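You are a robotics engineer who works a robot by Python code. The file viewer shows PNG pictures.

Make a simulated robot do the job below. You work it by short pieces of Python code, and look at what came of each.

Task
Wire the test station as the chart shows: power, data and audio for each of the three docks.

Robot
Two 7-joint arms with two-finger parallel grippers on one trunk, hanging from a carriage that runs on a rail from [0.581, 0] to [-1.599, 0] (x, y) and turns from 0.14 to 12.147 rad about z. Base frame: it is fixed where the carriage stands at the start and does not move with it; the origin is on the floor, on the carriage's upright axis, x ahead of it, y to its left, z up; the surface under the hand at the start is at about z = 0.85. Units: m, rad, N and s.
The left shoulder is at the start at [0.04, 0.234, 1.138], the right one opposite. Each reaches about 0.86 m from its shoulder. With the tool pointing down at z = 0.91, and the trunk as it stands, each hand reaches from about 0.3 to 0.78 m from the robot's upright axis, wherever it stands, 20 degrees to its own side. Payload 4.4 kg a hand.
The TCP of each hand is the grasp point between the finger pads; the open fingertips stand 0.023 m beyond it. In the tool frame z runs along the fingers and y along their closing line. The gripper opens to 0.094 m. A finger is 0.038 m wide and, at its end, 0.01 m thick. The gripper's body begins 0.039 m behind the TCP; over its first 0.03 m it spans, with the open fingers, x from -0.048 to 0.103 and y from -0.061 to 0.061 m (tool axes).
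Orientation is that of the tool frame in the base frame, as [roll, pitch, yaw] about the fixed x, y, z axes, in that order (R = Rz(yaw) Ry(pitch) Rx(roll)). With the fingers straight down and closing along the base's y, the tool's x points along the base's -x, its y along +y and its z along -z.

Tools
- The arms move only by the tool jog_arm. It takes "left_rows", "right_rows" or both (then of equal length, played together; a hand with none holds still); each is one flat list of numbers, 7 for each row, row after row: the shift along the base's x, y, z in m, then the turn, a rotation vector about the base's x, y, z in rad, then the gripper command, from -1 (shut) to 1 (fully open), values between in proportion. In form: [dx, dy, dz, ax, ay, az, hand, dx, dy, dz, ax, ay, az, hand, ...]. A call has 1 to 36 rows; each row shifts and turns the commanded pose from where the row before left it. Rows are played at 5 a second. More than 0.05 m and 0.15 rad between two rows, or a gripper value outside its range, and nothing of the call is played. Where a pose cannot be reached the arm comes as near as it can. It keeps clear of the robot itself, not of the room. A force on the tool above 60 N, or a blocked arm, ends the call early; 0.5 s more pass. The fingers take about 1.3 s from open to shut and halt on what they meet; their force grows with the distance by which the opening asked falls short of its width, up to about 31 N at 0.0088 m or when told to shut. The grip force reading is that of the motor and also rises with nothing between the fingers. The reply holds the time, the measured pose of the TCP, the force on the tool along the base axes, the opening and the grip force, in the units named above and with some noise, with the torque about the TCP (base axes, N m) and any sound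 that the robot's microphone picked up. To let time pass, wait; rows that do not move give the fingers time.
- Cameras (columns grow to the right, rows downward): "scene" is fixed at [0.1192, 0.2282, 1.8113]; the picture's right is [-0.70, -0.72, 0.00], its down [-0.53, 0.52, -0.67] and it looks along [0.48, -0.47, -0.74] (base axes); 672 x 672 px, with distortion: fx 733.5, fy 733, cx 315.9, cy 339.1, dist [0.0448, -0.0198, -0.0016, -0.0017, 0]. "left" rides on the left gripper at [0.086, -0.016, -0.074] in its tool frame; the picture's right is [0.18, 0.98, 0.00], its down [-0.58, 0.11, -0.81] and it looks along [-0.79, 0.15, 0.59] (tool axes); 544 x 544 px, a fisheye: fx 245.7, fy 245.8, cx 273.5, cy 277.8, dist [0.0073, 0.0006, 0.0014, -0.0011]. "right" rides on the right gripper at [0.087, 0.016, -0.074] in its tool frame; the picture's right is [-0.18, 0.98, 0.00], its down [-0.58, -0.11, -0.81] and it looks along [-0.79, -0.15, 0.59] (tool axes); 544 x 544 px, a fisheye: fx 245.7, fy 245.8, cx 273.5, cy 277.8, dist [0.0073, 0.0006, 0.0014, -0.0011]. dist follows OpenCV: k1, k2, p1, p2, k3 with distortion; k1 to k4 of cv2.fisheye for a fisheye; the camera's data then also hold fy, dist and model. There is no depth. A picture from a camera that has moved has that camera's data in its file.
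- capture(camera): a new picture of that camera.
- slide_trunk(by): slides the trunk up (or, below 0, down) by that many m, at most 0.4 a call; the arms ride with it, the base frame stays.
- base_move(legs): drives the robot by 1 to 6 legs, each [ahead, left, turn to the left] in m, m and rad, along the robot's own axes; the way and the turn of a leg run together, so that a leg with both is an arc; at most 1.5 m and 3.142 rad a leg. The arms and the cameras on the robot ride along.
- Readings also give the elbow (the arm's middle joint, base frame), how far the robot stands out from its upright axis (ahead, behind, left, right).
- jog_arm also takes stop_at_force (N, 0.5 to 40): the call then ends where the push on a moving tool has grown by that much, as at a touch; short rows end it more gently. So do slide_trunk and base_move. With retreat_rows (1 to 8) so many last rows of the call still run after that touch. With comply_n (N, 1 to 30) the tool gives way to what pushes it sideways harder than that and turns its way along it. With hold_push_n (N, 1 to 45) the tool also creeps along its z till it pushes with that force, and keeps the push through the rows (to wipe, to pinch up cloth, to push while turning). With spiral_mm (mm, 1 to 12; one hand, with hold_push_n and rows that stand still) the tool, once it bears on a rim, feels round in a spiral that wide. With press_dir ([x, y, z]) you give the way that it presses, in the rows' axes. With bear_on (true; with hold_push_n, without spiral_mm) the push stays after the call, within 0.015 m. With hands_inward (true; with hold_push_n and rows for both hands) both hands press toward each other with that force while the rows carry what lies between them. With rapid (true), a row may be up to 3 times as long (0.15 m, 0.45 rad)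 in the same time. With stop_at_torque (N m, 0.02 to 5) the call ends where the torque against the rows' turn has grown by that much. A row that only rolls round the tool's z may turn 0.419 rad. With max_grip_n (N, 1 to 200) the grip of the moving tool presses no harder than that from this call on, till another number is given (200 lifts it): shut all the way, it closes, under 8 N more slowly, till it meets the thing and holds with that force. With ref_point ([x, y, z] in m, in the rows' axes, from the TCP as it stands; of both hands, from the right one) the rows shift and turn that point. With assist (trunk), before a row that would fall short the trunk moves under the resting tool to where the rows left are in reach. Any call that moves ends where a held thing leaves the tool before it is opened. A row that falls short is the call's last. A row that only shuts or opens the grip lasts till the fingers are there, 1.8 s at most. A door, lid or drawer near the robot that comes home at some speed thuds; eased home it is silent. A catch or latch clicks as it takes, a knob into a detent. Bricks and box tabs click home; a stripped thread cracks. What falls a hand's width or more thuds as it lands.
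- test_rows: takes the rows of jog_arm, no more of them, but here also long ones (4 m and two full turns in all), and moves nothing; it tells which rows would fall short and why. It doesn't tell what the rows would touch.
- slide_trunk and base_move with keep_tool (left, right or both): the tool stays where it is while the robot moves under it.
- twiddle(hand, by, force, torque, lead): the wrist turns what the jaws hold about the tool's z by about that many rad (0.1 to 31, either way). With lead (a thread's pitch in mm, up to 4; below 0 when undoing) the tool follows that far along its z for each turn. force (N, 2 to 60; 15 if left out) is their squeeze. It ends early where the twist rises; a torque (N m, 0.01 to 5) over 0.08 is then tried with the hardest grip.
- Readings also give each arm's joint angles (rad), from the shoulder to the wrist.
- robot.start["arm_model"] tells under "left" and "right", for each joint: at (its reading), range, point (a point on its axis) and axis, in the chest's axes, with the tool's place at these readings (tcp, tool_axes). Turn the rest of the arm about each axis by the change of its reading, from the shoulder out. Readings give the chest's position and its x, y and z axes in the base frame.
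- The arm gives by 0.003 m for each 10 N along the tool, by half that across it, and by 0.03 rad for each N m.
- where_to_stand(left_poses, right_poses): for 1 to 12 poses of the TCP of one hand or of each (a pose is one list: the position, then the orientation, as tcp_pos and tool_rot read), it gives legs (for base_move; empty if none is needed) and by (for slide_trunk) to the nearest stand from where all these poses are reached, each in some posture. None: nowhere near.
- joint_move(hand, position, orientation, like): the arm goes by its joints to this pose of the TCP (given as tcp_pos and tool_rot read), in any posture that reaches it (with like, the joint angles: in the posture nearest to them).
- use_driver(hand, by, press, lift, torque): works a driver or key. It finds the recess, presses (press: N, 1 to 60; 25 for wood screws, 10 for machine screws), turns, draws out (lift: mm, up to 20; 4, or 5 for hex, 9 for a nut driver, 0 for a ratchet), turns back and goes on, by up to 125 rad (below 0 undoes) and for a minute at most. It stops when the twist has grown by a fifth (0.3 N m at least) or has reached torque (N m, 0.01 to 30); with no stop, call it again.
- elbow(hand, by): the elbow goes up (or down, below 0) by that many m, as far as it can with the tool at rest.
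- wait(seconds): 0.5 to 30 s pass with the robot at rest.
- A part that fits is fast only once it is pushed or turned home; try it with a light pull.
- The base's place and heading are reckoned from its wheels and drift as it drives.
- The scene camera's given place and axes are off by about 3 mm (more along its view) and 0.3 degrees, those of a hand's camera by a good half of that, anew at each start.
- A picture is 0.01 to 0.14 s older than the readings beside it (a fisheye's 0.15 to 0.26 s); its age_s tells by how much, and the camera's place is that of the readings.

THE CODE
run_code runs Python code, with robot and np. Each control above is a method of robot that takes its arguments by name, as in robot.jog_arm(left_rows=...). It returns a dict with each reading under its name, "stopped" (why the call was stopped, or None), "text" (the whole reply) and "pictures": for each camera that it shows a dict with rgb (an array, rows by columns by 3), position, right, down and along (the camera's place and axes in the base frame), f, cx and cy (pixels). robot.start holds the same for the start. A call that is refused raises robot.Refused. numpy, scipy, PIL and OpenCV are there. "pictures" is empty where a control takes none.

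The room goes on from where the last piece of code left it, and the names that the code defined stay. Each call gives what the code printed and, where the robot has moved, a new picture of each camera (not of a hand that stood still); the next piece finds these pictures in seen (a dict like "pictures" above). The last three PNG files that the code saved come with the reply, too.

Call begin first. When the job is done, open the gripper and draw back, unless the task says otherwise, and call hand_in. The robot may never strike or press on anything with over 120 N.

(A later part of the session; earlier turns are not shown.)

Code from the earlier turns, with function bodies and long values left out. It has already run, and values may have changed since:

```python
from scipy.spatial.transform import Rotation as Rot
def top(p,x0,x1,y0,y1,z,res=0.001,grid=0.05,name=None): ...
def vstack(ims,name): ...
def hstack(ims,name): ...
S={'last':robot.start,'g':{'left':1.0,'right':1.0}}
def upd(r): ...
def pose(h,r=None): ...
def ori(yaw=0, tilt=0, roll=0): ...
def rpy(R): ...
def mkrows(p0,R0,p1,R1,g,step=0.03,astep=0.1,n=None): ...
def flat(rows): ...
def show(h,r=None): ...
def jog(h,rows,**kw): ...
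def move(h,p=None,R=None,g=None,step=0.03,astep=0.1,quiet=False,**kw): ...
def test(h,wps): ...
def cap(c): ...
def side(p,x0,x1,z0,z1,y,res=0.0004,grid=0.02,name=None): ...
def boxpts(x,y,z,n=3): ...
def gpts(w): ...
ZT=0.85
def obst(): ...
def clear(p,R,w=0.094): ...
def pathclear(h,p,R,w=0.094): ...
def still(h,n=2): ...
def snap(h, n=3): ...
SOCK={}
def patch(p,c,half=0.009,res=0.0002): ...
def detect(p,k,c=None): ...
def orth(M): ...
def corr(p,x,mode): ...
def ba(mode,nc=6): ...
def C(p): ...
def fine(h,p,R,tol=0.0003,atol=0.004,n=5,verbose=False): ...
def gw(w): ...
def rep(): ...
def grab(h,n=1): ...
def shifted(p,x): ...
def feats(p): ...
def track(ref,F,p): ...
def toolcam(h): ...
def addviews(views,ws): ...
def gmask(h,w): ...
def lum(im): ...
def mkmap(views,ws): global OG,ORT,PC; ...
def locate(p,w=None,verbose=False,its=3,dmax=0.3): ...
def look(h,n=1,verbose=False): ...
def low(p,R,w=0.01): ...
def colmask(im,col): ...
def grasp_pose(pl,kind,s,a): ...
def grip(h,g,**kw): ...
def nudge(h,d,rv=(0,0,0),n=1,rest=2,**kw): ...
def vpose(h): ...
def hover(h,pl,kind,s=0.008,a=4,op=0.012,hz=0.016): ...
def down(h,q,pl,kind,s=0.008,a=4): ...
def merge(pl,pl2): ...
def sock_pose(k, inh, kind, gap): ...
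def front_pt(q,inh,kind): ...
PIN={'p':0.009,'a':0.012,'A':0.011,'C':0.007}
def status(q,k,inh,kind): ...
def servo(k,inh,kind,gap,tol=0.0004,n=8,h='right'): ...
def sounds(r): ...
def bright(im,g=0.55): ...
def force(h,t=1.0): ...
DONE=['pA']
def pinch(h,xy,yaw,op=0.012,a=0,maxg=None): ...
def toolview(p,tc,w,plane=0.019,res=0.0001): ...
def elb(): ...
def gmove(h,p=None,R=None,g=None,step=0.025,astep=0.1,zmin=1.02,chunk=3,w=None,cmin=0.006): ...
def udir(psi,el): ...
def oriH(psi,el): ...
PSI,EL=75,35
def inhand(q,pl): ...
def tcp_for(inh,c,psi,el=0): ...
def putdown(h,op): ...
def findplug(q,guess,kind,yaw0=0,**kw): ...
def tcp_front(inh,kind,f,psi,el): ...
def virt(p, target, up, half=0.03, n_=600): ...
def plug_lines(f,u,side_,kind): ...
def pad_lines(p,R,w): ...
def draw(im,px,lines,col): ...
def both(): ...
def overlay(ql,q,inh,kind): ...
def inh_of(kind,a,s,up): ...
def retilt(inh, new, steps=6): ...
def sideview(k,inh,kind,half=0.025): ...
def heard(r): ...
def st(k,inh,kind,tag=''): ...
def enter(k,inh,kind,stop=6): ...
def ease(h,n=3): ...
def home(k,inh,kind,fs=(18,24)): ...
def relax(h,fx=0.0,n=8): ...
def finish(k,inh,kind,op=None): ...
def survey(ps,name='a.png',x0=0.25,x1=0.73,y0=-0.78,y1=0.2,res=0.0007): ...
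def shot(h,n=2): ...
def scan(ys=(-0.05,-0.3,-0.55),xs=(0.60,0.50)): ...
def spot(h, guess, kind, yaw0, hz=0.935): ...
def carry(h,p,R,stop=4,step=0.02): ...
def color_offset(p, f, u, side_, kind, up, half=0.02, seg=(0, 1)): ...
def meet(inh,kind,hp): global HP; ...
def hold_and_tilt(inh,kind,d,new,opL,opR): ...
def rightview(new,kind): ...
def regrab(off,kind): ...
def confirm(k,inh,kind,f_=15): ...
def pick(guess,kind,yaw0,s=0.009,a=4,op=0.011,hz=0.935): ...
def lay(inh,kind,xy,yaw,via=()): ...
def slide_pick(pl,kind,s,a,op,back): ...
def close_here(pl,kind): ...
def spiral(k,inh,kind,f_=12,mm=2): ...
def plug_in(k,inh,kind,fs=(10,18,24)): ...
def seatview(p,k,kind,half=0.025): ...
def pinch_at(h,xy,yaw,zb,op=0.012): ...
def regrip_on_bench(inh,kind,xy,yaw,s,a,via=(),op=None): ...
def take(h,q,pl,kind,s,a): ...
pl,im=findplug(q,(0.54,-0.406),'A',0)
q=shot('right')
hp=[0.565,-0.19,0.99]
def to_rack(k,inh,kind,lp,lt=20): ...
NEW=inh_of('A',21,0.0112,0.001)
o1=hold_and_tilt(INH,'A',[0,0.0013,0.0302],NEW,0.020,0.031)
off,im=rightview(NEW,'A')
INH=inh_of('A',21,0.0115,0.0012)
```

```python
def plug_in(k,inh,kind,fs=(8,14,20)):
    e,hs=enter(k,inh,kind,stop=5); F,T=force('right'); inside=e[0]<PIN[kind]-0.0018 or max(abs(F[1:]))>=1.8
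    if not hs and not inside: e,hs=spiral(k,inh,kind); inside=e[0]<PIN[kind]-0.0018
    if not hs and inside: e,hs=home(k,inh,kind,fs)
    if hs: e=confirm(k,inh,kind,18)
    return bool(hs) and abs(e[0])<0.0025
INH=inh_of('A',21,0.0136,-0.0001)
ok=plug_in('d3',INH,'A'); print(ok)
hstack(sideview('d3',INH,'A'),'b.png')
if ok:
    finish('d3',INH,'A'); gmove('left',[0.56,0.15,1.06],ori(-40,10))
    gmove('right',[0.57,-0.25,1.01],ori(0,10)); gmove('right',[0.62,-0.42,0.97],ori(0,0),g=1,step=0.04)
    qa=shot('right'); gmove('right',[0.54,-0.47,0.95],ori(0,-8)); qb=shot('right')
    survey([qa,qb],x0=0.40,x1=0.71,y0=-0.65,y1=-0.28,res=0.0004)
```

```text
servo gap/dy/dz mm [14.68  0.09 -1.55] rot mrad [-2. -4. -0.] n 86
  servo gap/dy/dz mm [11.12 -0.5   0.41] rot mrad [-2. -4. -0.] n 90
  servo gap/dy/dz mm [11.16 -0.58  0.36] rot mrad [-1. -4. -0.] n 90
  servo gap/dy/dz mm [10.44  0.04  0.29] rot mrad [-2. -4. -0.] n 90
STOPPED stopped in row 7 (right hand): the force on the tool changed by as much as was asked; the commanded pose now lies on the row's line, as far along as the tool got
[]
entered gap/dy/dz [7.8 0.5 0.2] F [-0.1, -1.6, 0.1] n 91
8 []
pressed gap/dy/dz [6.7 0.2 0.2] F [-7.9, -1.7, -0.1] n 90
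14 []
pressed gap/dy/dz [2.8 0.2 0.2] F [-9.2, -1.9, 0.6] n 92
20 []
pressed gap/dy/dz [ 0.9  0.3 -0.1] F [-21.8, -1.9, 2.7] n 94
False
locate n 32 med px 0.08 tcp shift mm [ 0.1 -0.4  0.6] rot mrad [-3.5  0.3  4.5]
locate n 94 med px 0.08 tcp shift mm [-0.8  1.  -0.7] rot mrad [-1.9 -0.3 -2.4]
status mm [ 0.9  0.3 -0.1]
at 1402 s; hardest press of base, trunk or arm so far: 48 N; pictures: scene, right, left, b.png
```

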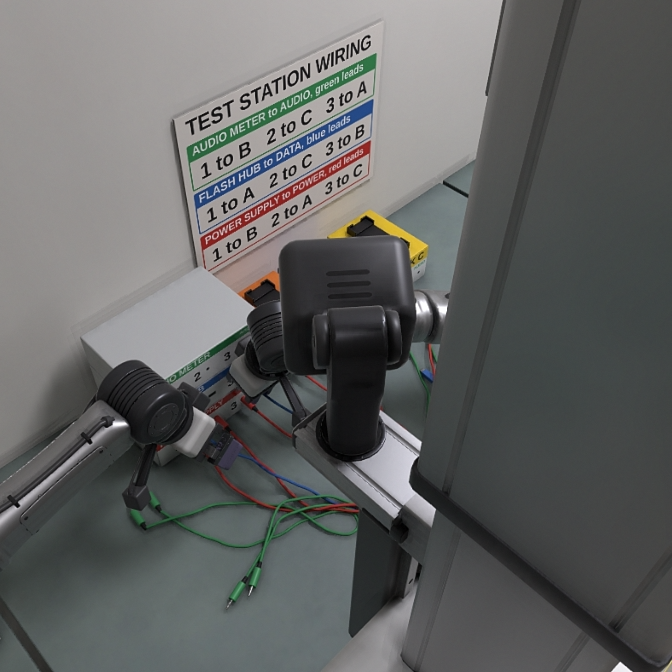

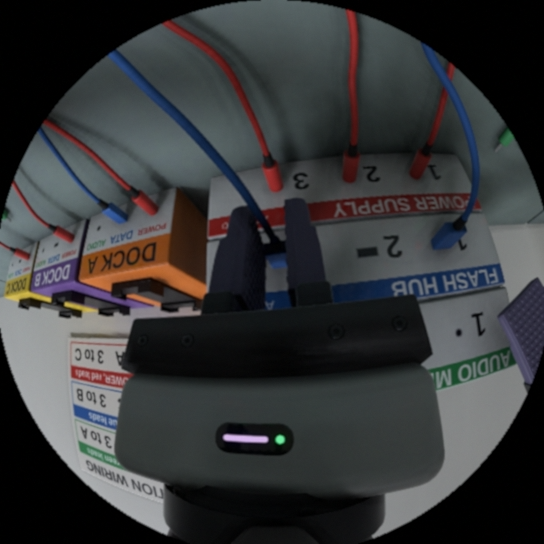

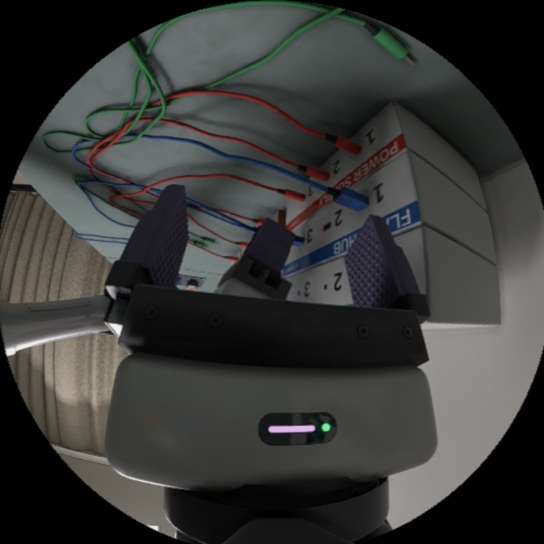

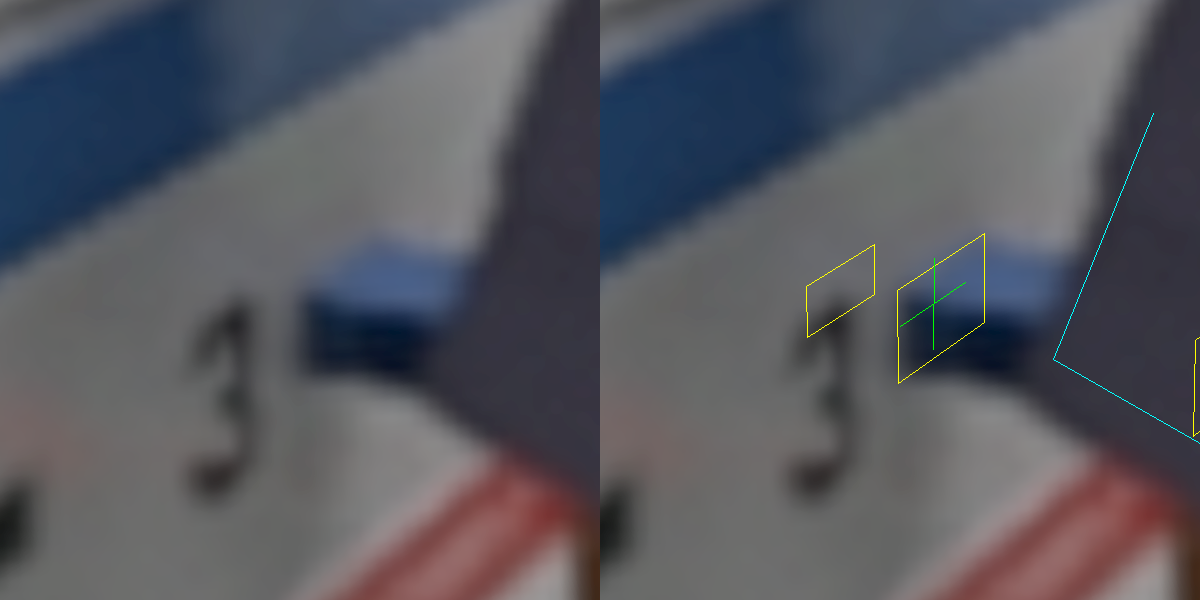

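```python
SND=[]
def upd(r):
    for l in r.get('text','').split('\n'):
        if l.startswith('heard'): SND.append((r.get('time_s'),l)); print('   [',r.get('time_s'),l,']')
    if 'left_tcp_pos' in r or 'right_tcp_pos' in r:
        d=dict(S['last']); d.update(r); S['last']=d
    return r
def home(k,inh,kind,fs=(18,24)):
    n0=len(SND)
    for f_ in fs:
        ease('right')
        if len(SND)>n0: break
        r=jog('right',[[0,0,0,0,0,0,-1]]*14,hold_push_n=f_,press_dir=[1,0,0]); e=st(k,inh,kind,'pressed %d'%f_)
        if len(SND)>n0: break
    return st(k,inh,kind),[s_[1] for s_ in SND[n0:] if 'snap' in s_[1] or 'click' in s_[1]]
relax('right'); e0=st('d3',INH,'A','unloaded')
for i in range(9):
    nudge('right',[-0.0006,0,0],rest=1); F,T=force('right',0.6); e=st('d3',INH,'A','pull %.1f'%F[0])
    if F[0]>11 or e[0]-e0[0]>0.0025: break
```

```text
unloaded gap/dy/dz [1.  0.3 0.7] F [-5.5, 1.6, -0.1] n 94
pull -2.3 gap/dy/dz [1.  0.2 0.7] F [-2.9, 2.2, -0.3] n 94
pull -0.9 gap/dy/dz [1.  0.2 0.8] F [-0.7, 1.2, -0.3] n 94
pull 2.1 gap/dy/dz [1.  0.2 0.8] F [0.9, 3.3, -1.0] n 94
pull 1.1 gap/dy/dz [1.  0.2 0.8] F [1.3, 2.3, 0.2] n 94
pull 4.1 gap/dy/dz [1.1 0.2 1.1] F [3.4, 2.7, -0.7] n 94
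pull 4.3 gap/dy/dz [1.1 0.1 1.1] F [3.6, 2.3, 0.1] n 94
pull 7.5 gap/dy/dz [1.2 0.1 1.2] F [7.8, 3.5, -0.1] n 94
pull 7.1 gap/dy/dz [ 1.3 -0.   1.6] F [6.9, 3.6, 0.3] n 94
pull 9.1 gap/dy/dz [ 1.5 -0.1  2.2] F [7.8, 2.0, -0.1] n 94
at 1428 s; hardest press of base, trunk or arm so far: 48 N; pictures: scene, left
```

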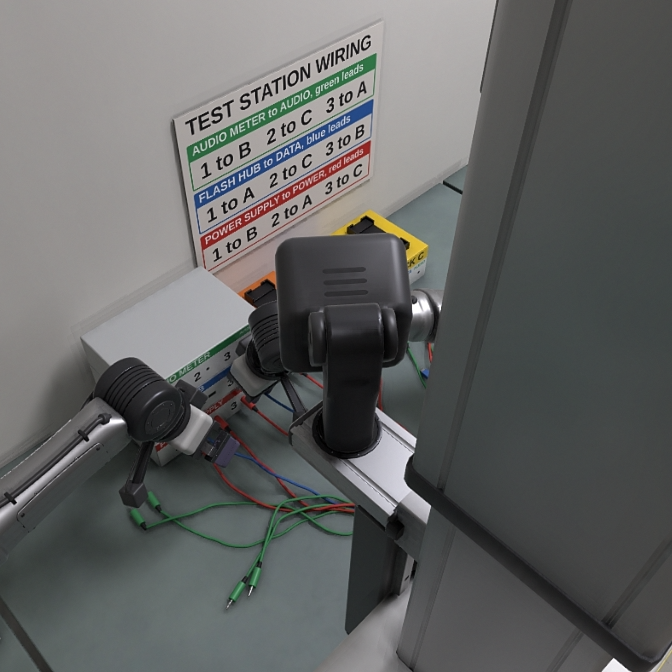

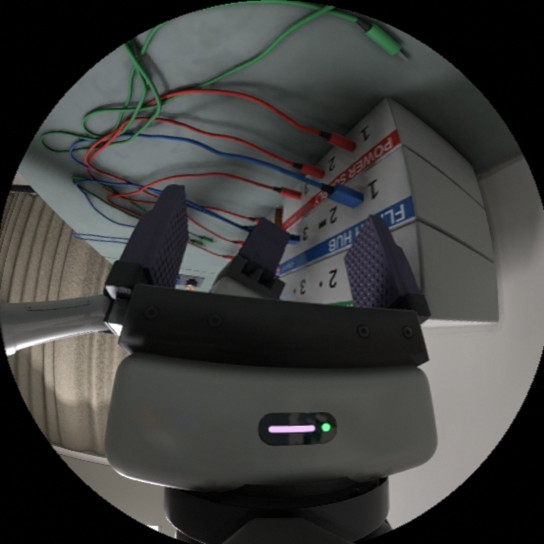

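```python
relax('right'); st('d3',INH,'A','unloaded')
r=jog('right',[[0,0,0,0,0,0,-1]]*16,hold_push_n=22,press_dir=[1,0,0]); st('d3',INH,'A','pressed'); print(force('right'))
relax('right'); st('d3',INH,'A','unloaded')
grip('right',gw(0.025)); nudge('right',[-0.005,0,0.022],n=4,rest=0); nudge('right',[-0.035,0,0.02],n=3,rest=0)
gmove('left',[0.56,0.15,1.06],ori(-40,10))
gmove('right',[0.645,-0.129,1.02],ori(0,8),g=1); gmove('right',[0.652,-0.129,1.0],ori(0,0))
q=look('right',4,True)
hstack([top(q,0.66,0.72,y-0.025,y+0.025,0.9345+0.0037,res=0.0001,grid=0.005) for y in(SOCK['d1'][1],SOCK['d3'][1])],'a.png')
```

```text
unloaded gap/dy/dz [ 1.5 -0.1  2.2] F [1.2, -1.3, 2.3] n 94
pressed gap/dy/dz [ 0.5  0.3 -0.6] F [-22.0, -0.5, 3.7] n 92
(array([-22.2,  -0.7,   3.5]), array([-0.01,  0.21, -0.08]))
unloaded gap/dy/dz [0.7 0.  1. ] F [-1.3, 0.3, -2.8] n 95
locate n 35 med px 0.06 tcp shift mm [0.3 1.  0.1] rot mrad [-1.3 -4.3 -2. ]
at 1457 s; hardest press of base, trunk or arm so far: 48 N; pictures: scene, right, left, a.png
```

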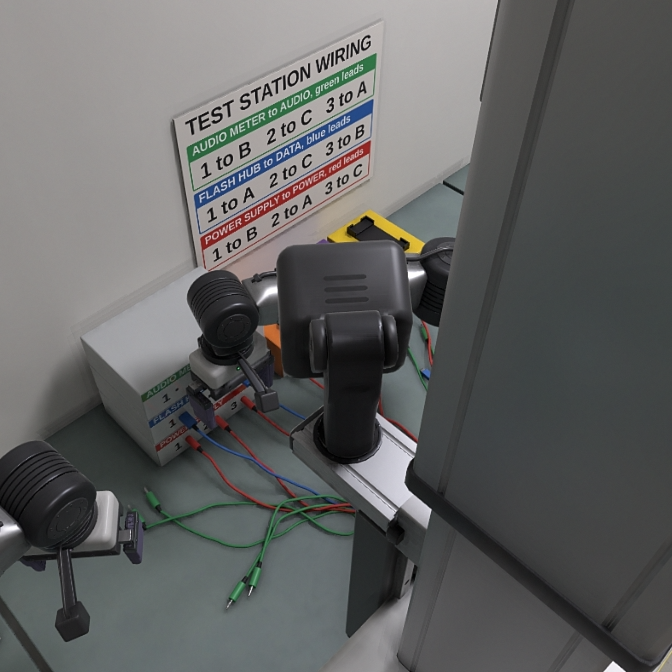

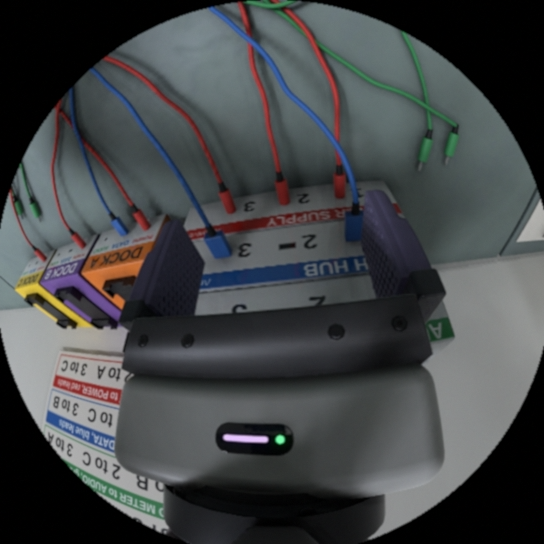

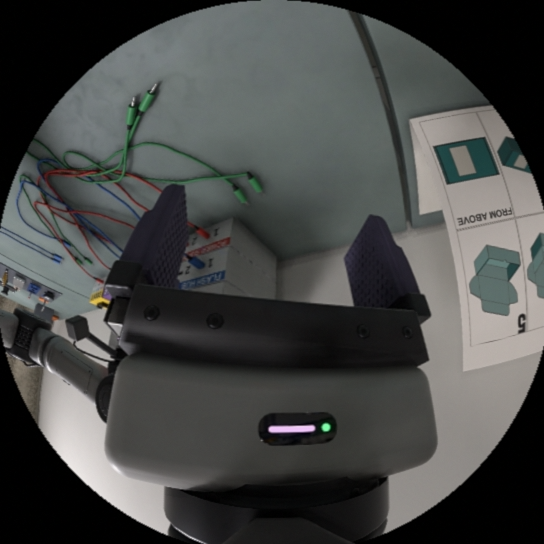

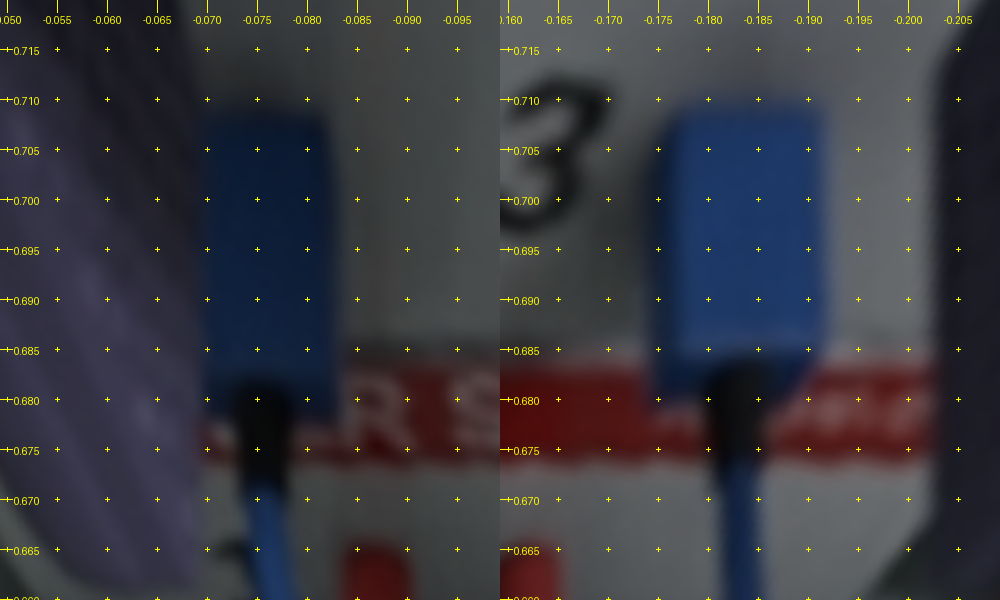

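```python
INH=inh_of('A',21,0.0085,0.002)
p,R=sock_pose('d3',INH,'A',0.0006); print(clear(p,R,0.027))
gmove('right',[0.635,-0.16,1.02],ori(0,15),g=gw(0.028)); gmove('right',p+[-0.012,0,0.04],R); still('right',2)
for d in ([-0.004,0,0.02],[-0.001,0,0.004],[0,0,0]):
    q=look('right'); nudge('right',p+d-q['tcp'],Rot.from_matrix(R@q['R'].T).as_rotvec(),n=5,rest=1,stop_at_force=3)
e0=st('d3',INH,'A','open'); grip('right',-1); show('right'); relax('right'); e0=st('d3',INH,'A','gripped')
for i in range(16):
    nudge('right',[-0.0007,0,0],rest=1); F,T=force('right',0.6); e=st('d3',INH,'A','pull %.1f'%F[0])
    if F[0]>16 or e[0]-e0[0]>0.0035: break
```

```text
[(0.0057, 'box', 'rack'), (0.0091, 'finger', 'rack'), (0.0231, 'body', 'rack')]
open gap/dy/dz [ 0.2  0.1 -0. ] F [-0.7, 0.3, -0.3] n 96
right p [0.675, -0.1849, 0.9474] rot [3.139, 0.363, 3.14] F [0.4, 0.7, 0.7] w 0.015 gf 31.4 stop None
gripped gap/dy/dz [ 0.1  0.1 -0.1] F [0.0, 0.4, 0.0] n 96
pull 1.5 gap/dy/dz [ 0.1  0.1 -0.1] F [1.6, 2.2, 0.7] n 96
pull 0.9 gap/dy/dz [ 0.2  0.1 -0.1] F [2.2, 2.3, 0.3] n 96
pull 6.1 gap/dy/dz [ 0.2  0.1 -0.1] F [4.5, 2.2, 0.3] n 96
pull 4.6 gap/dy/dz [ 0.2  0.2 -0.1] F [5.5, 1.5, 0.5] n 96
pull 6.9 gap/dy/dz [ 0.2  0.1 -0.1] F [7.3, 2.5, -0.1] n 96
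pull 7.8 gap/dy/dz [ 0.2  0.1 -0.1] F [7.6, 2.4, -0.2] n 96
pull 7.6 gap/dy/dz [ 1.3 -0.1 -0.1] F [7.9, 2.6, -0.2] n 96
pull 9.1 gap/dy/dz [ 1.5 -0.2 -0. ] F [8.6, 1.7, 0.1] n 97
pull 9.7 gap/dy/dz [ 2.3 -0.2 -0. ] F [8.3, 1.7, -0.3] n 96
pull 8.8 gap/dy/dz [ 2.4 -0.2 -0. ] F [10.3, 1.9, 0.0] n 96
pull 9.1 gap/dy/dz [ 3.2 -0.2  0. ] F [8.7, 2.0, -0.2] n 96
pull 9.0 gap/dy/dz [ 3.3 -0.2  0. ] F [9.7, 1.8, -0.3] n 96
   [ 1489.0 heard: pop ]
pull -0.9 gap/dy/dz [ 8.8 -0.2  0. ] F [-1.2, 0.7, -0.1] n 93
at 1490 s; hardest press of base, trunk or arm so far: 48 N; pictures: scene, right
```

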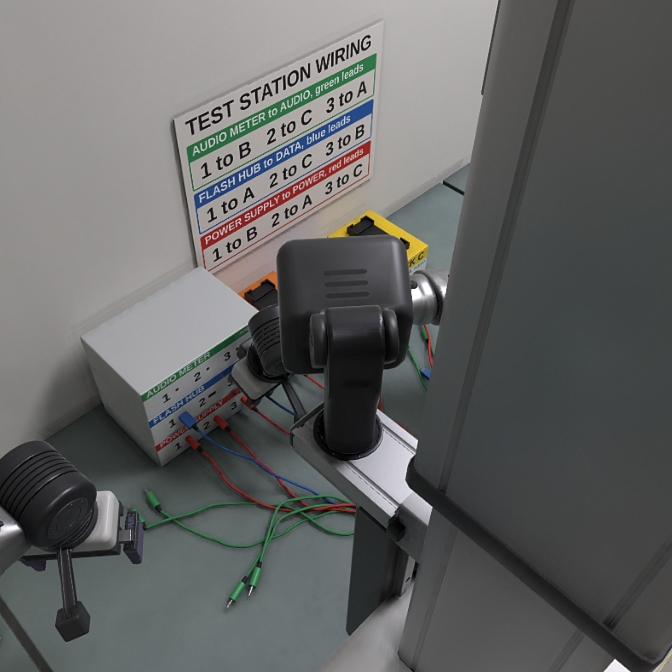

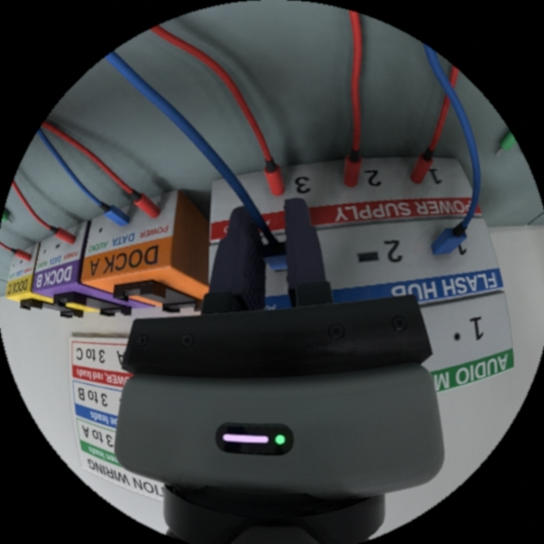

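```python
r=jog('right',[[0.001,0,0,0,0,0,-1]]*10,stop_at_force=5); e=st('d3',INH,'A','entered')
assert e[0]<0.0075
e,hs=home('d3',INH,'A',fs=(14,20)); print(hs)
confirm('d3',INH,'A',18)
if hs:
    finish('d3',INH,'A')
    gmove('right',[0.57,-0.25,1.01],ori(0,10)); gmove('right',[0.62,-0.42,0.97],ori(0,0),g=1,step=0.04)
    qa=shot('right'); gmove('right',[0.54,-0.47,0.95],ori(0,-8)); qb=shot('right')
    survey([qa,qb],x0=0.40,x1=0.71,y0=-0.65,y1=-0.28,res=0.0004)
```

```text
STOPPED stopped in row 5 (right hand): the force on the tool changed by as much as was asked; the commanded pose now lies on the row's line, as far along as the tool got
entered gap/dy/dz [ 6.7 -0.4  0. ] F [0.3, 0.4, -0.1] n 94
   [ 1495.7 heard: snap ]
pressed 14 gap/dy/dz [ 0.1 -0.1 -0.2] F [-12.8, -1.2, 3.5] n 96
 gap/dy/dz [ 0.1 -0.1 -0.2] F [-12.7, -0.8, 2.9] n 96
['heard: snap']
[]
confirm gap/dy/dz [-0.  -0.1 -0.2] F [-17.0, -0.4, 4.8] n 96
unloaded gap/dy/dz [-0.  -0.1 -0.1] F [-1.4, 1.8, -0.4] n 96
pulled gap/dy/dz [ 0.  -0.1 -0.1] F [3.2, 0.0, -0.1] n 96
[]
['pA', 'p2', 'pB', 'p1', 'p3', 'pC', 'dA', 'd1', 'd3']
at 1530 s; hardest press of base, trunk or arm so far: 48 N; pictures: scene, right, a.png
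```

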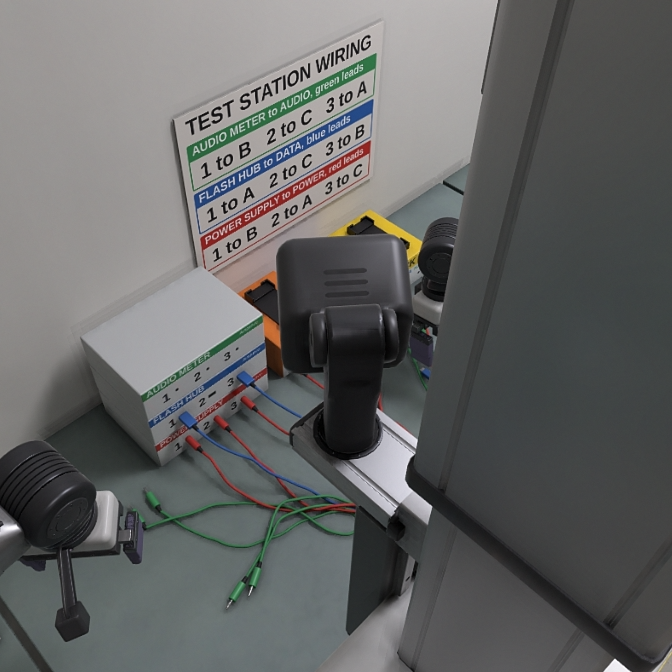

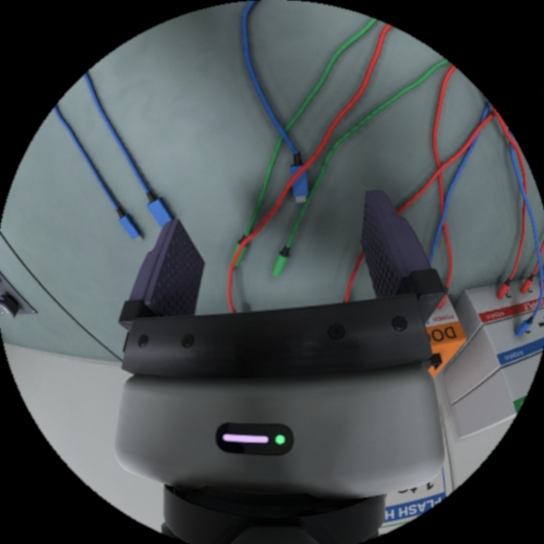

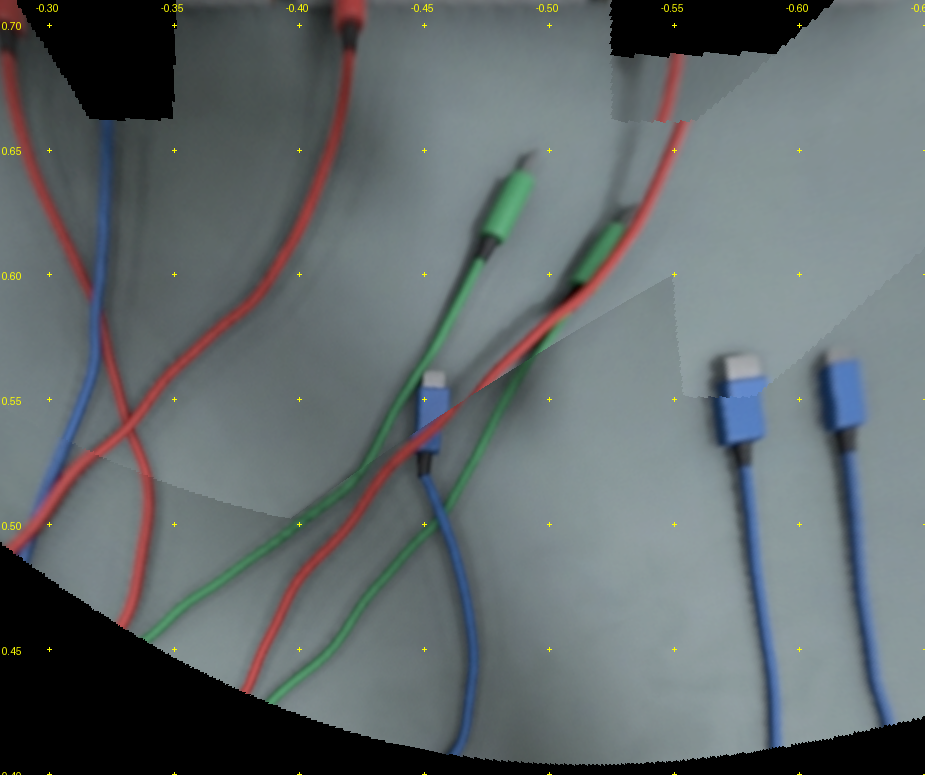

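```python
print(DONE, SND[-5:])
show('right'); show('left')
```

```text
crop (rgb, x0, y0, x1, y1, s, name)
least_squares (fun, x0, jac='2-point', bounds=(-inf, inf), method='trf', ftol=1e-08, xtol=1e-08, gtol=1e-08, x_scale=None, loss='linear', f_scale=1.0, diff_step=None, tr_solver=None, tr_options=None, jac_sparsity=None, max_nfev=None, verbose=0, args=(), kwargs=None, callback=None, workers=None)
camR (p)
proj (p, X)
ray (p, uv)
onplane (p, uv, ax, val)
tri (obs)
remap (p, X)
top (p, x0, x1, y0, y1, z, res=0.001, grid=0.05, name=None)
front (p, y0, y1, z0, z1, x, res=0.0005, grid=0.02, name=None)
vstack (ims, name)
hstack (ims, name)
upd (r)
pose (h, r=None)
ori (yaw=0, tilt=0, roll=0)
rpy (R)
mkrows (p0, R0, p1, R1, g, step=0.03, astep=0.1, n=None)
flat (rows)
show (h, r=None)
jog (h, rows, **kw)
move (h, p=None, R=None, g=None, step=0.03, astep=0.1, quiet=False, **kw)
test (h, wps)
cap (c)
side (p, x0, x1, z0, z1, y, res=0.0004, grid=0.02, name=None)
boxpts (x, y, z, n=3)
gpts (w)
obst ()
clear (p, R, w=0.094)
pathclear (h, p, R, w=0.094)
still (h, n=2)
snap (h, n=3)
patch (p, c, half=0.009, res=0.0002)
detect (p, k, c=None)
orth (M)
corr (p, x, mode)
ba (mode, nc=6)
C (p)
fine (h, p, R, tol=0.0003, atol=0.004, n=5, verbose=False)
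gw (w)
rep ()
grab (h, n=1)
shifted (p, x)
feats (p)
track (ref, F, p)
toolcam (h)
gmask (h, w)
addviews (views, ws)
lum (im)
mkmap (views, ws)
locate (p, w=None, verbose=False, its=3, dmax=0.3)
look (h, n=1, verbose=False)
low (p, R, w=0.01)
colmask (im, col)
findplug (q, guess, kind, yaw0=0, **kw)
grasp_pose (pl, kind, s, a)
grip (h, g, **kw)
nudge (h, d, rv=(0, 0, 0), n=1, rest=2, **kw)
vpose (h)
hover (h, pl, kind, s=0.008, a=4, op=0.012, hz=0.016)
down (h, q, pl, kind, s=0.008, a=4)
merge (pl, pl2)
sock_pose (k, inh, kind, gap)
front_pt (q, inh, kind)
status (q, k, inh, kind)
servo (k, inh, kind, gap, tol=0.0004, n=8, h='right')
sounds (r)
bright (im, g=0.55)
force (h, t=1.0)
relax (h, fx=0.0, n=8)
pinch (h, xy, yaw, op=0.012, a=0, maxg=None)
oriH (psi, el)
toolview (p, tc, w, plane=0.019, res=0.0001)
elb ()
gmove (h, p=None, R=None, g=None, step=0.025, astep=0.1, zmin=1.02, chunk=3, w=None, cmin=0.006)
udir (psi, el)
inhand (q, pl)
take (h, q, pl, kind, s, a)
tcp_for (inh, c, psi, el=0)
putdown (h, op)
_fp (q, guess, kind, yaw0=0, half=0.04, res=0.0002)
tcp_front (inh, kind, f, psi, el)
virt (p, target, up, half=0.03, n_=600)
plug_lines (f, u, side_, kind)
pad_lines (p, R, w)
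draw (im, px, lines, col)
both ()
overlay (ql, q, inh, kind)
inh_of (kind, a, s, up)
retilt (inh, new, steps=6)
px (P)
sideview (k, inh, kind, half=0.025)
heard (r)
st (k, inh, kind, tag='')
enter (k, inh, kind, stop=6)
ease (h, n=3)
home (k, inh, kind, fs=(18, 24))
finish (k, inh, kind, op=None)
survey (ps, name='a.png', x0=0.25, x1=0.73, y0=-0.78, y1=0.2, res=0.0007)
shot (h, n=2)
scan (ys=(-0.05, -0.3, -0.55), xs=(0.6, 0.5))
spot (h, guess, kind, yaw0, hz=0.935)
carry (h, p, R, stop=4, step=0.02)
color_offset (p, f, u, side_, kind, up, half=0.02, seg=(0, 1))
meet (inh, kind, hp)
hold_and_tilt (inh, kind, d, new, opL, opR)
rightview (new, kind)
regrab (off, kind)
to_rack (k, inh, kind, lp, lt=20)
confirm (k, inh, kind, f_=15)
lay (inh, kind, xy, yaw, via=())
slide_pick (pl, kind, s, a, op, back)
close_here (pl, kind)
spiral (k, inh, kind, f_=12, mm=2)
plug_in (k, inh, kind, fs=(8, 14, 20))
seatview (p, k, kind, half=0.025)
pinch_at (h, xy, yaw, zb, op=0.012)
regrip_on_bench (inh, kind, xy, yaw, s, a, via=(), op=None)
['pA', 'p2', 'pB', 'p1', 'p3', 'pC', 'dA', 'd1', 'd3'] [(1489.0, 'heard: pop'), (1495.7, 'heard: snap')]
right p [0.5418, -0.467, 0.9466] rot [-3.139, -0.14, 3.139] F [-0.3, -0.4, -0.3] w 0.0938 gf 0.0 stop None
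left p [0.5589, 0.1501, 1.0603] rot [-3.14, 0.176, 2.446] F [0.0, 0.3, -0.1] w 0.0938 gf 0.2 stop None
at 1530 s; hardest press of base, trunk or arm so far: 48 N; pictures: none, as the robot has not moved
```

```python
gmove('left',[0.52,0.33,1.12],ori(-40,10),g=1,step=0.04)
ps=scan(ys=(-0.62,-0.45,-0.28),xs=(0.60,0.50))
survey(ps,'a.png',x0=0.30,x1=0.73,y0=-0.75,y1=-0.15,res=0.0005); elb()
```

```text
elbows [0.3102, 0.5951, 1.168] [0.3764, -0.5599, 1.0917]
at 1543 s; hardest press of base, trunk or arm so far: 48 N; pictures: scene, right, left, a.png
```

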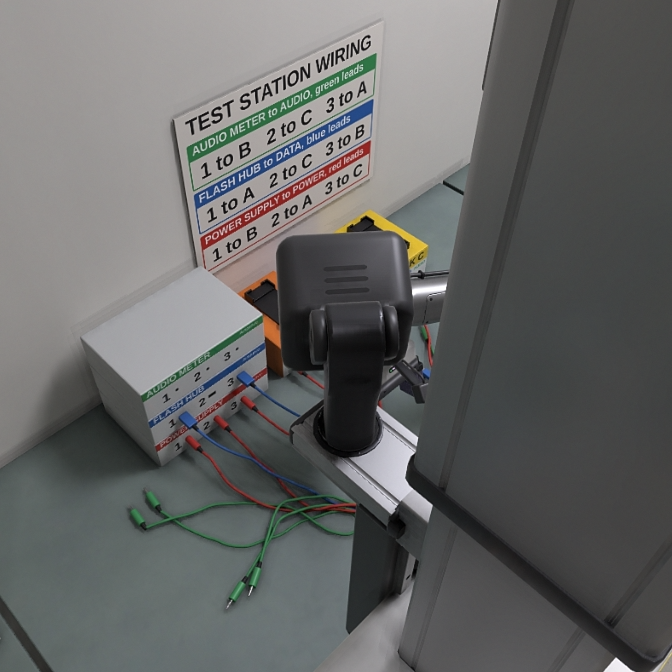

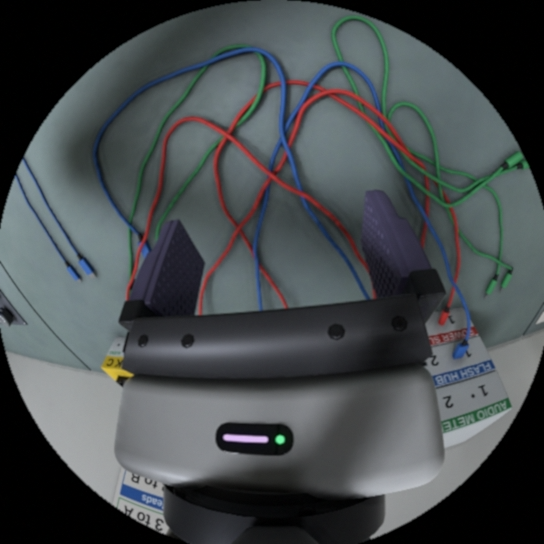

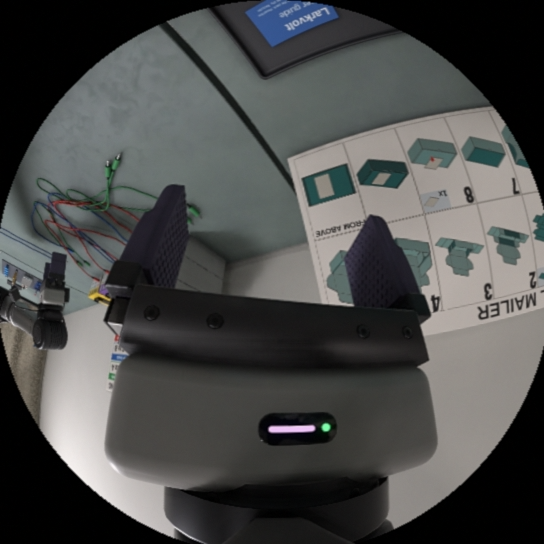

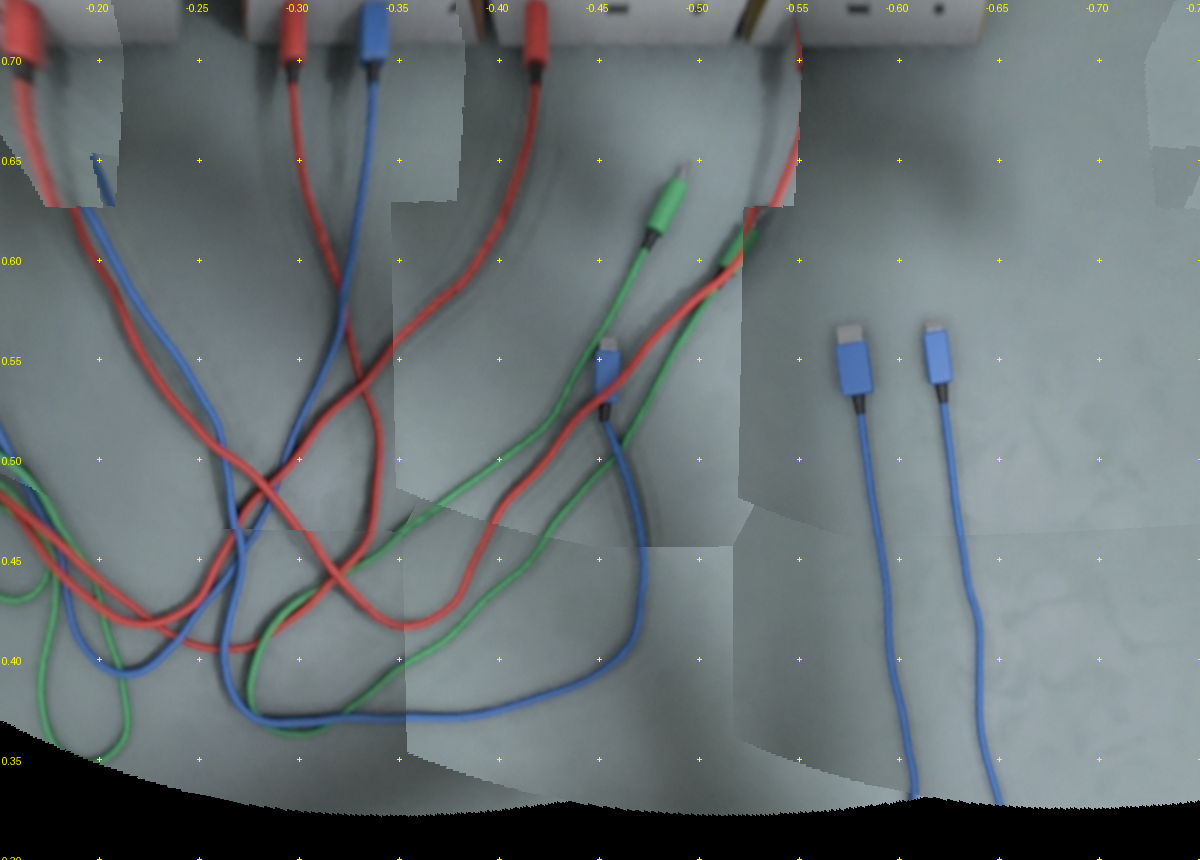

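```python
gmove('right',[0.50,-0.47,0.985],ori(0,-8),g=gw(0.06),step=0.04,chunk=5)
gmove('right',[0.50,-0.47,0.935],ori(5,0),g=gw(0.06))
q=look('right',2,True)
top(q,0.42,0.58,-0.54,-0.40,ZT+0.003,res=0.00025,grid=0.02,name='a.png')
```

```text
locate: too few 0
at 1546 s; hardest press of base, trunk or arm so far: 48 N; pictures: scene, right, a.png
```

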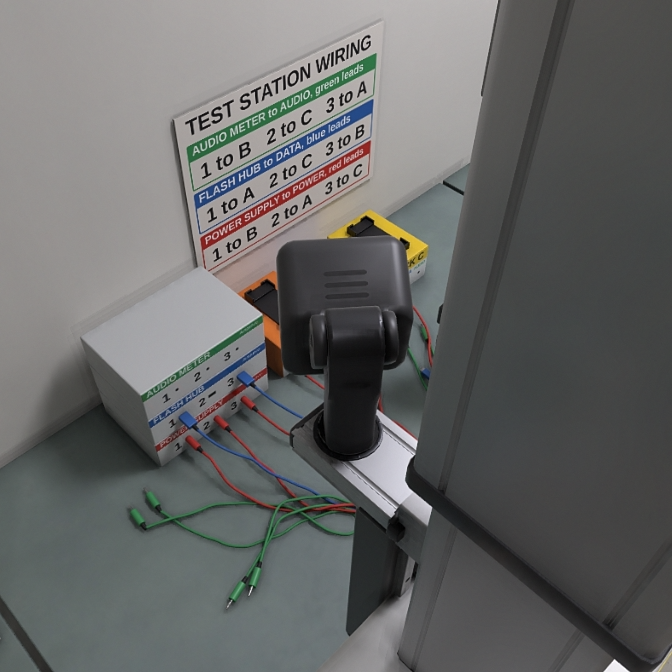

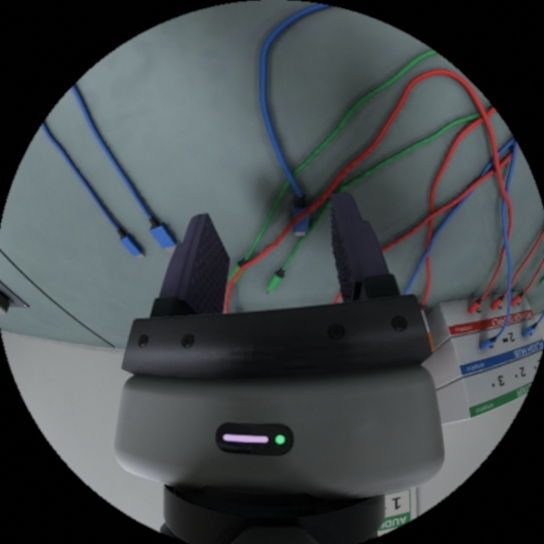

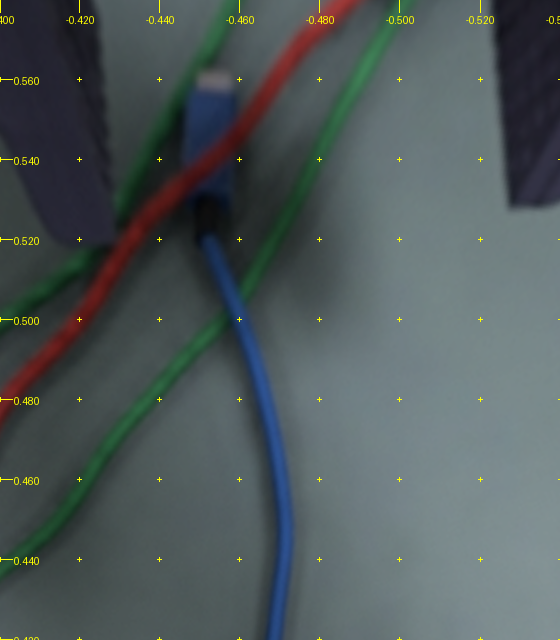

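```python
pinch('right',(0.463,-0.470),9)
nudge('right',[0,0,0.005],n=2,rest=0)
r=nudge('right',[-0.045,-0.012,0],n=6,rest=1,stop_at_force=4)
r=nudge('right',[-0.015,-0.03,0],[0,0,-0.15],n=5,rest=2,stop_at_force=4); show('right')
q=look('right',2); top(q,0.38,0.58,-0.58,-0.40,ZT+0.003,res=0.0003,grid=0.02,name='a.png'); elb()
```

```text
locate: too few 0
STOPPED stopped in row 9 (right hand): the force on the tool changed by as much as was asked; the commanded pose now lies on the row's line, as far along as the tool got
touch at [0.0003 0.0006 0.002 ]
right p [0.4633, -0.4694, 0.875] rot [-3.139, -0.001, -2.986] F [-0.1, 0.3, 0.7] w 0.0033 gf 30.6 stop None
right p [0.4025, -0.5118, 0.8775] rot [-3.141, 0.004, -3.134] F [0.6, -0.1, -0.5] w 0.0033 gf 31.2 stop None
locate: too few 0
elbows [0.3118, 0.5925, 1.1661] [0.1312, -0.6001, 1.2001]
at 1558 s; hardest press of base, trunk or arm so far: 48 N; pictures: scene, right, a.png
```

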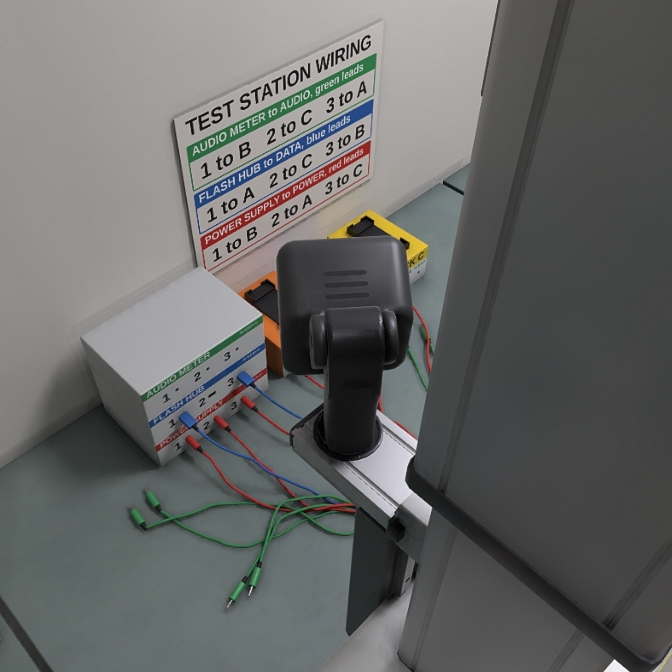

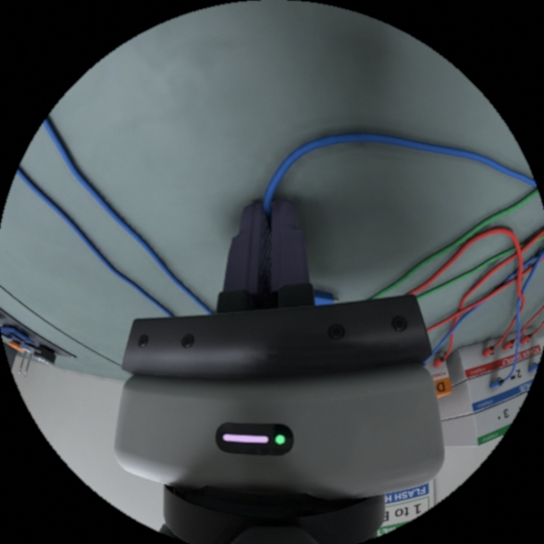

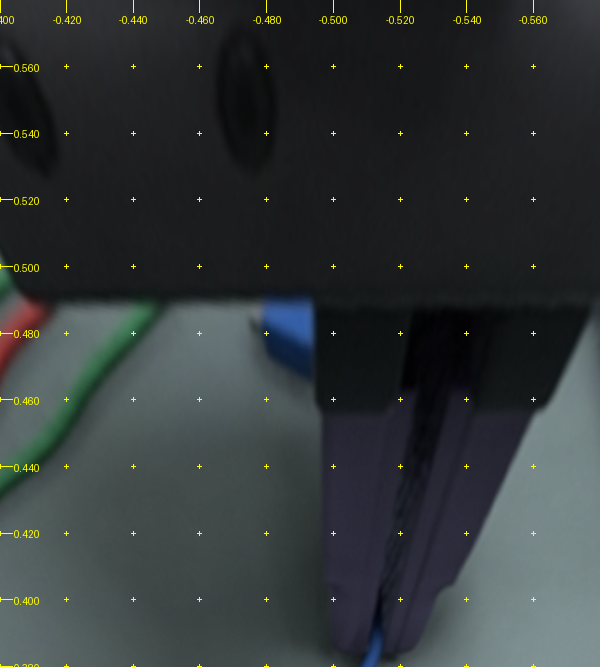

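```python
nudge('right',[0,0,-0.002],rest=1); grip('right',gw(0.014)); nudge('right',[0,0,0.055],n=4,rest=0)
gmove('right',[0.50,-0.48,0.935],ori(15,0),g=gw(0.06))
q=look('right',2,True)
im0=top(q,0.40,0.56,-0.56,-0.40,ZT+0.003,res=0.0003,grid=0.02)
pl,im=findplug(q,[0.475,-0.487],'C',30); print(pl); hstack([im0,im],'a.png')
```

```text
locate: too few 0
{'c': array([ 0.4523, -0.5156,  0.8532]), 'yaw': 49.6, 'L': 0.0274, 'W': 0.0136}
at 1564 s; hardest press of base, trunk or arm so far: 48 N; pictures: scene, right, a.png
```

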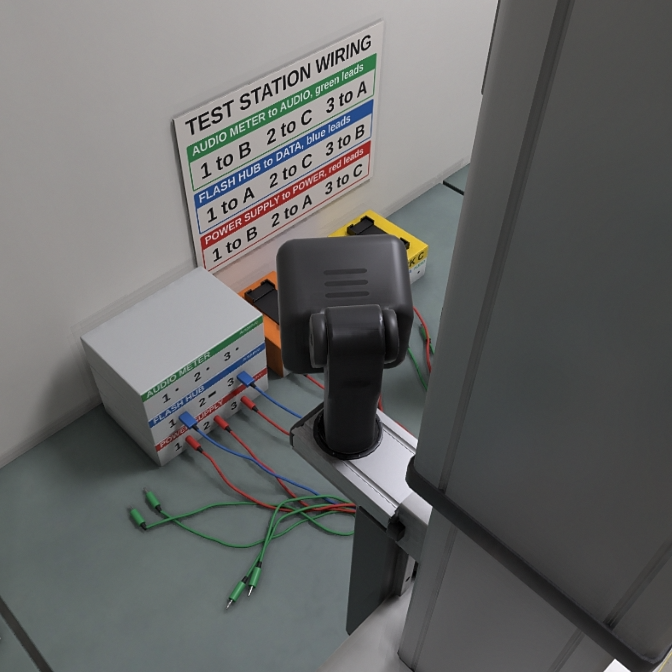

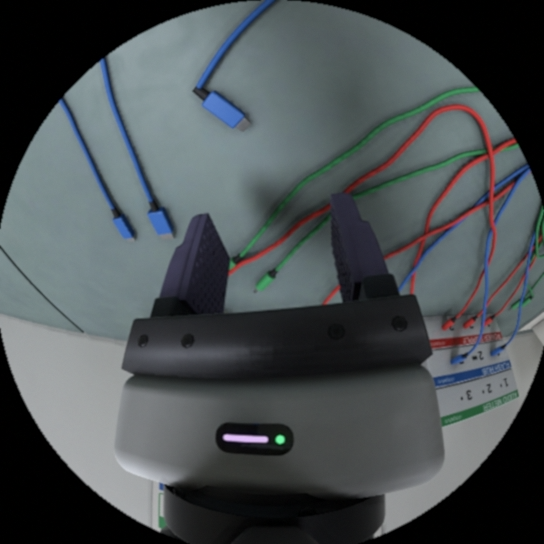

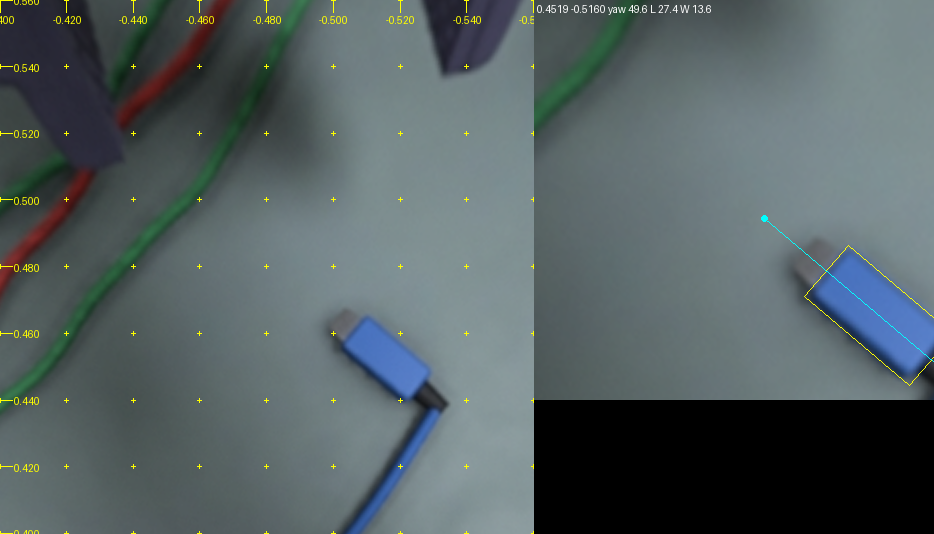

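```python
INH=pick([0.4523,-0.5156],'C',49.6,s=-0.010,a=0)
nudge('right',[0,0,0.02],n=3,rest=0)
INH=regrip_on_bench(INH,'C',[0.50,-0.528],-15,0.008,4,via=[([0.505,-0.53,ZT+0.035],-15)])
```

```text
locate: too few 0
{'c': array([ 0.4532, -0.5172,  0.8532]), 'yaw': 49.1, 'L': 0.0279, 'W': 0.0129} n 0
clear at grasp [(0.0, 'finger', 'table'), (0.06, 'body', 'table'), (0.066, 'box', 'table')]
locate: too few 0
{'c': array([ 0.4514, -0.5162,  0.8532]), 'yaw': 49.4, 'L': 0.0277, 'W': 0.0135} 0
STOPPED stopped in row 8 (right hand): the force on the tool changed by as much as was asked; the commanded pose now lies on the row's line, as far along as the tool got
locate: too few 0
down: tcp err mm [-0.3  1.1  0.3] n 0 F [-0.2, 0.6, -0.1]
locate: too few 0
right p [0.4536, -0.5125, 0.8734] rot [3.139, -0.006, -2.286] F [-0.3, 0.0, 0.4] w 0.0108 gf 30.8 stop None
in hand c mm [ 3.7  0.  19.7] tilt -0.3 lowest 0.8503
carried; F [-0.4  0.1  1.2] w 0.0108
carried; F [-0.1 -0.2  0.9] w 0.0108
STOPPED stopped in row 8 (right hand): the force on the tool changed by as much as was asked; the commanded pose now lies on the row's line, as far along as the tool got
locate: too few 3
{'c': array([ 0.5002, -0.5284,  0.8532]), 'yaw': -16.2, 'L': 0.0281, 'W': 0.0142} 0
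locate: too few 0
{'c': array([ 0.4998, -0.5293,  0.8532]), 'yaw': -14.6, 'L': 0.0282, 'W': 0.0138}
STOPPED stopped in row 6 (right hand): the force on the tool changed by as much as was asked; the commanded pose now lies on the row's line, as far along as the tool got
locate: too few 0
down: tcp err mm [ 1.3  0.2 -0.4] n 0 F [-0.1, 0.3, 0.1]
locate: too few 0
right p [0.485, -0.5247, 0.874] rot [3.14, 0.071, 2.878] F [1.2, 0.1, -0.4] w 0.0109 gf 30.5 stop None
in hand c mm [-13.9   0.   21.9] tilt 4.1 lowest 0.8497
at 1597 s; hardest press of base, trunk or arm so far: 48 N; pictures: scene, right, b.png, c.png
```

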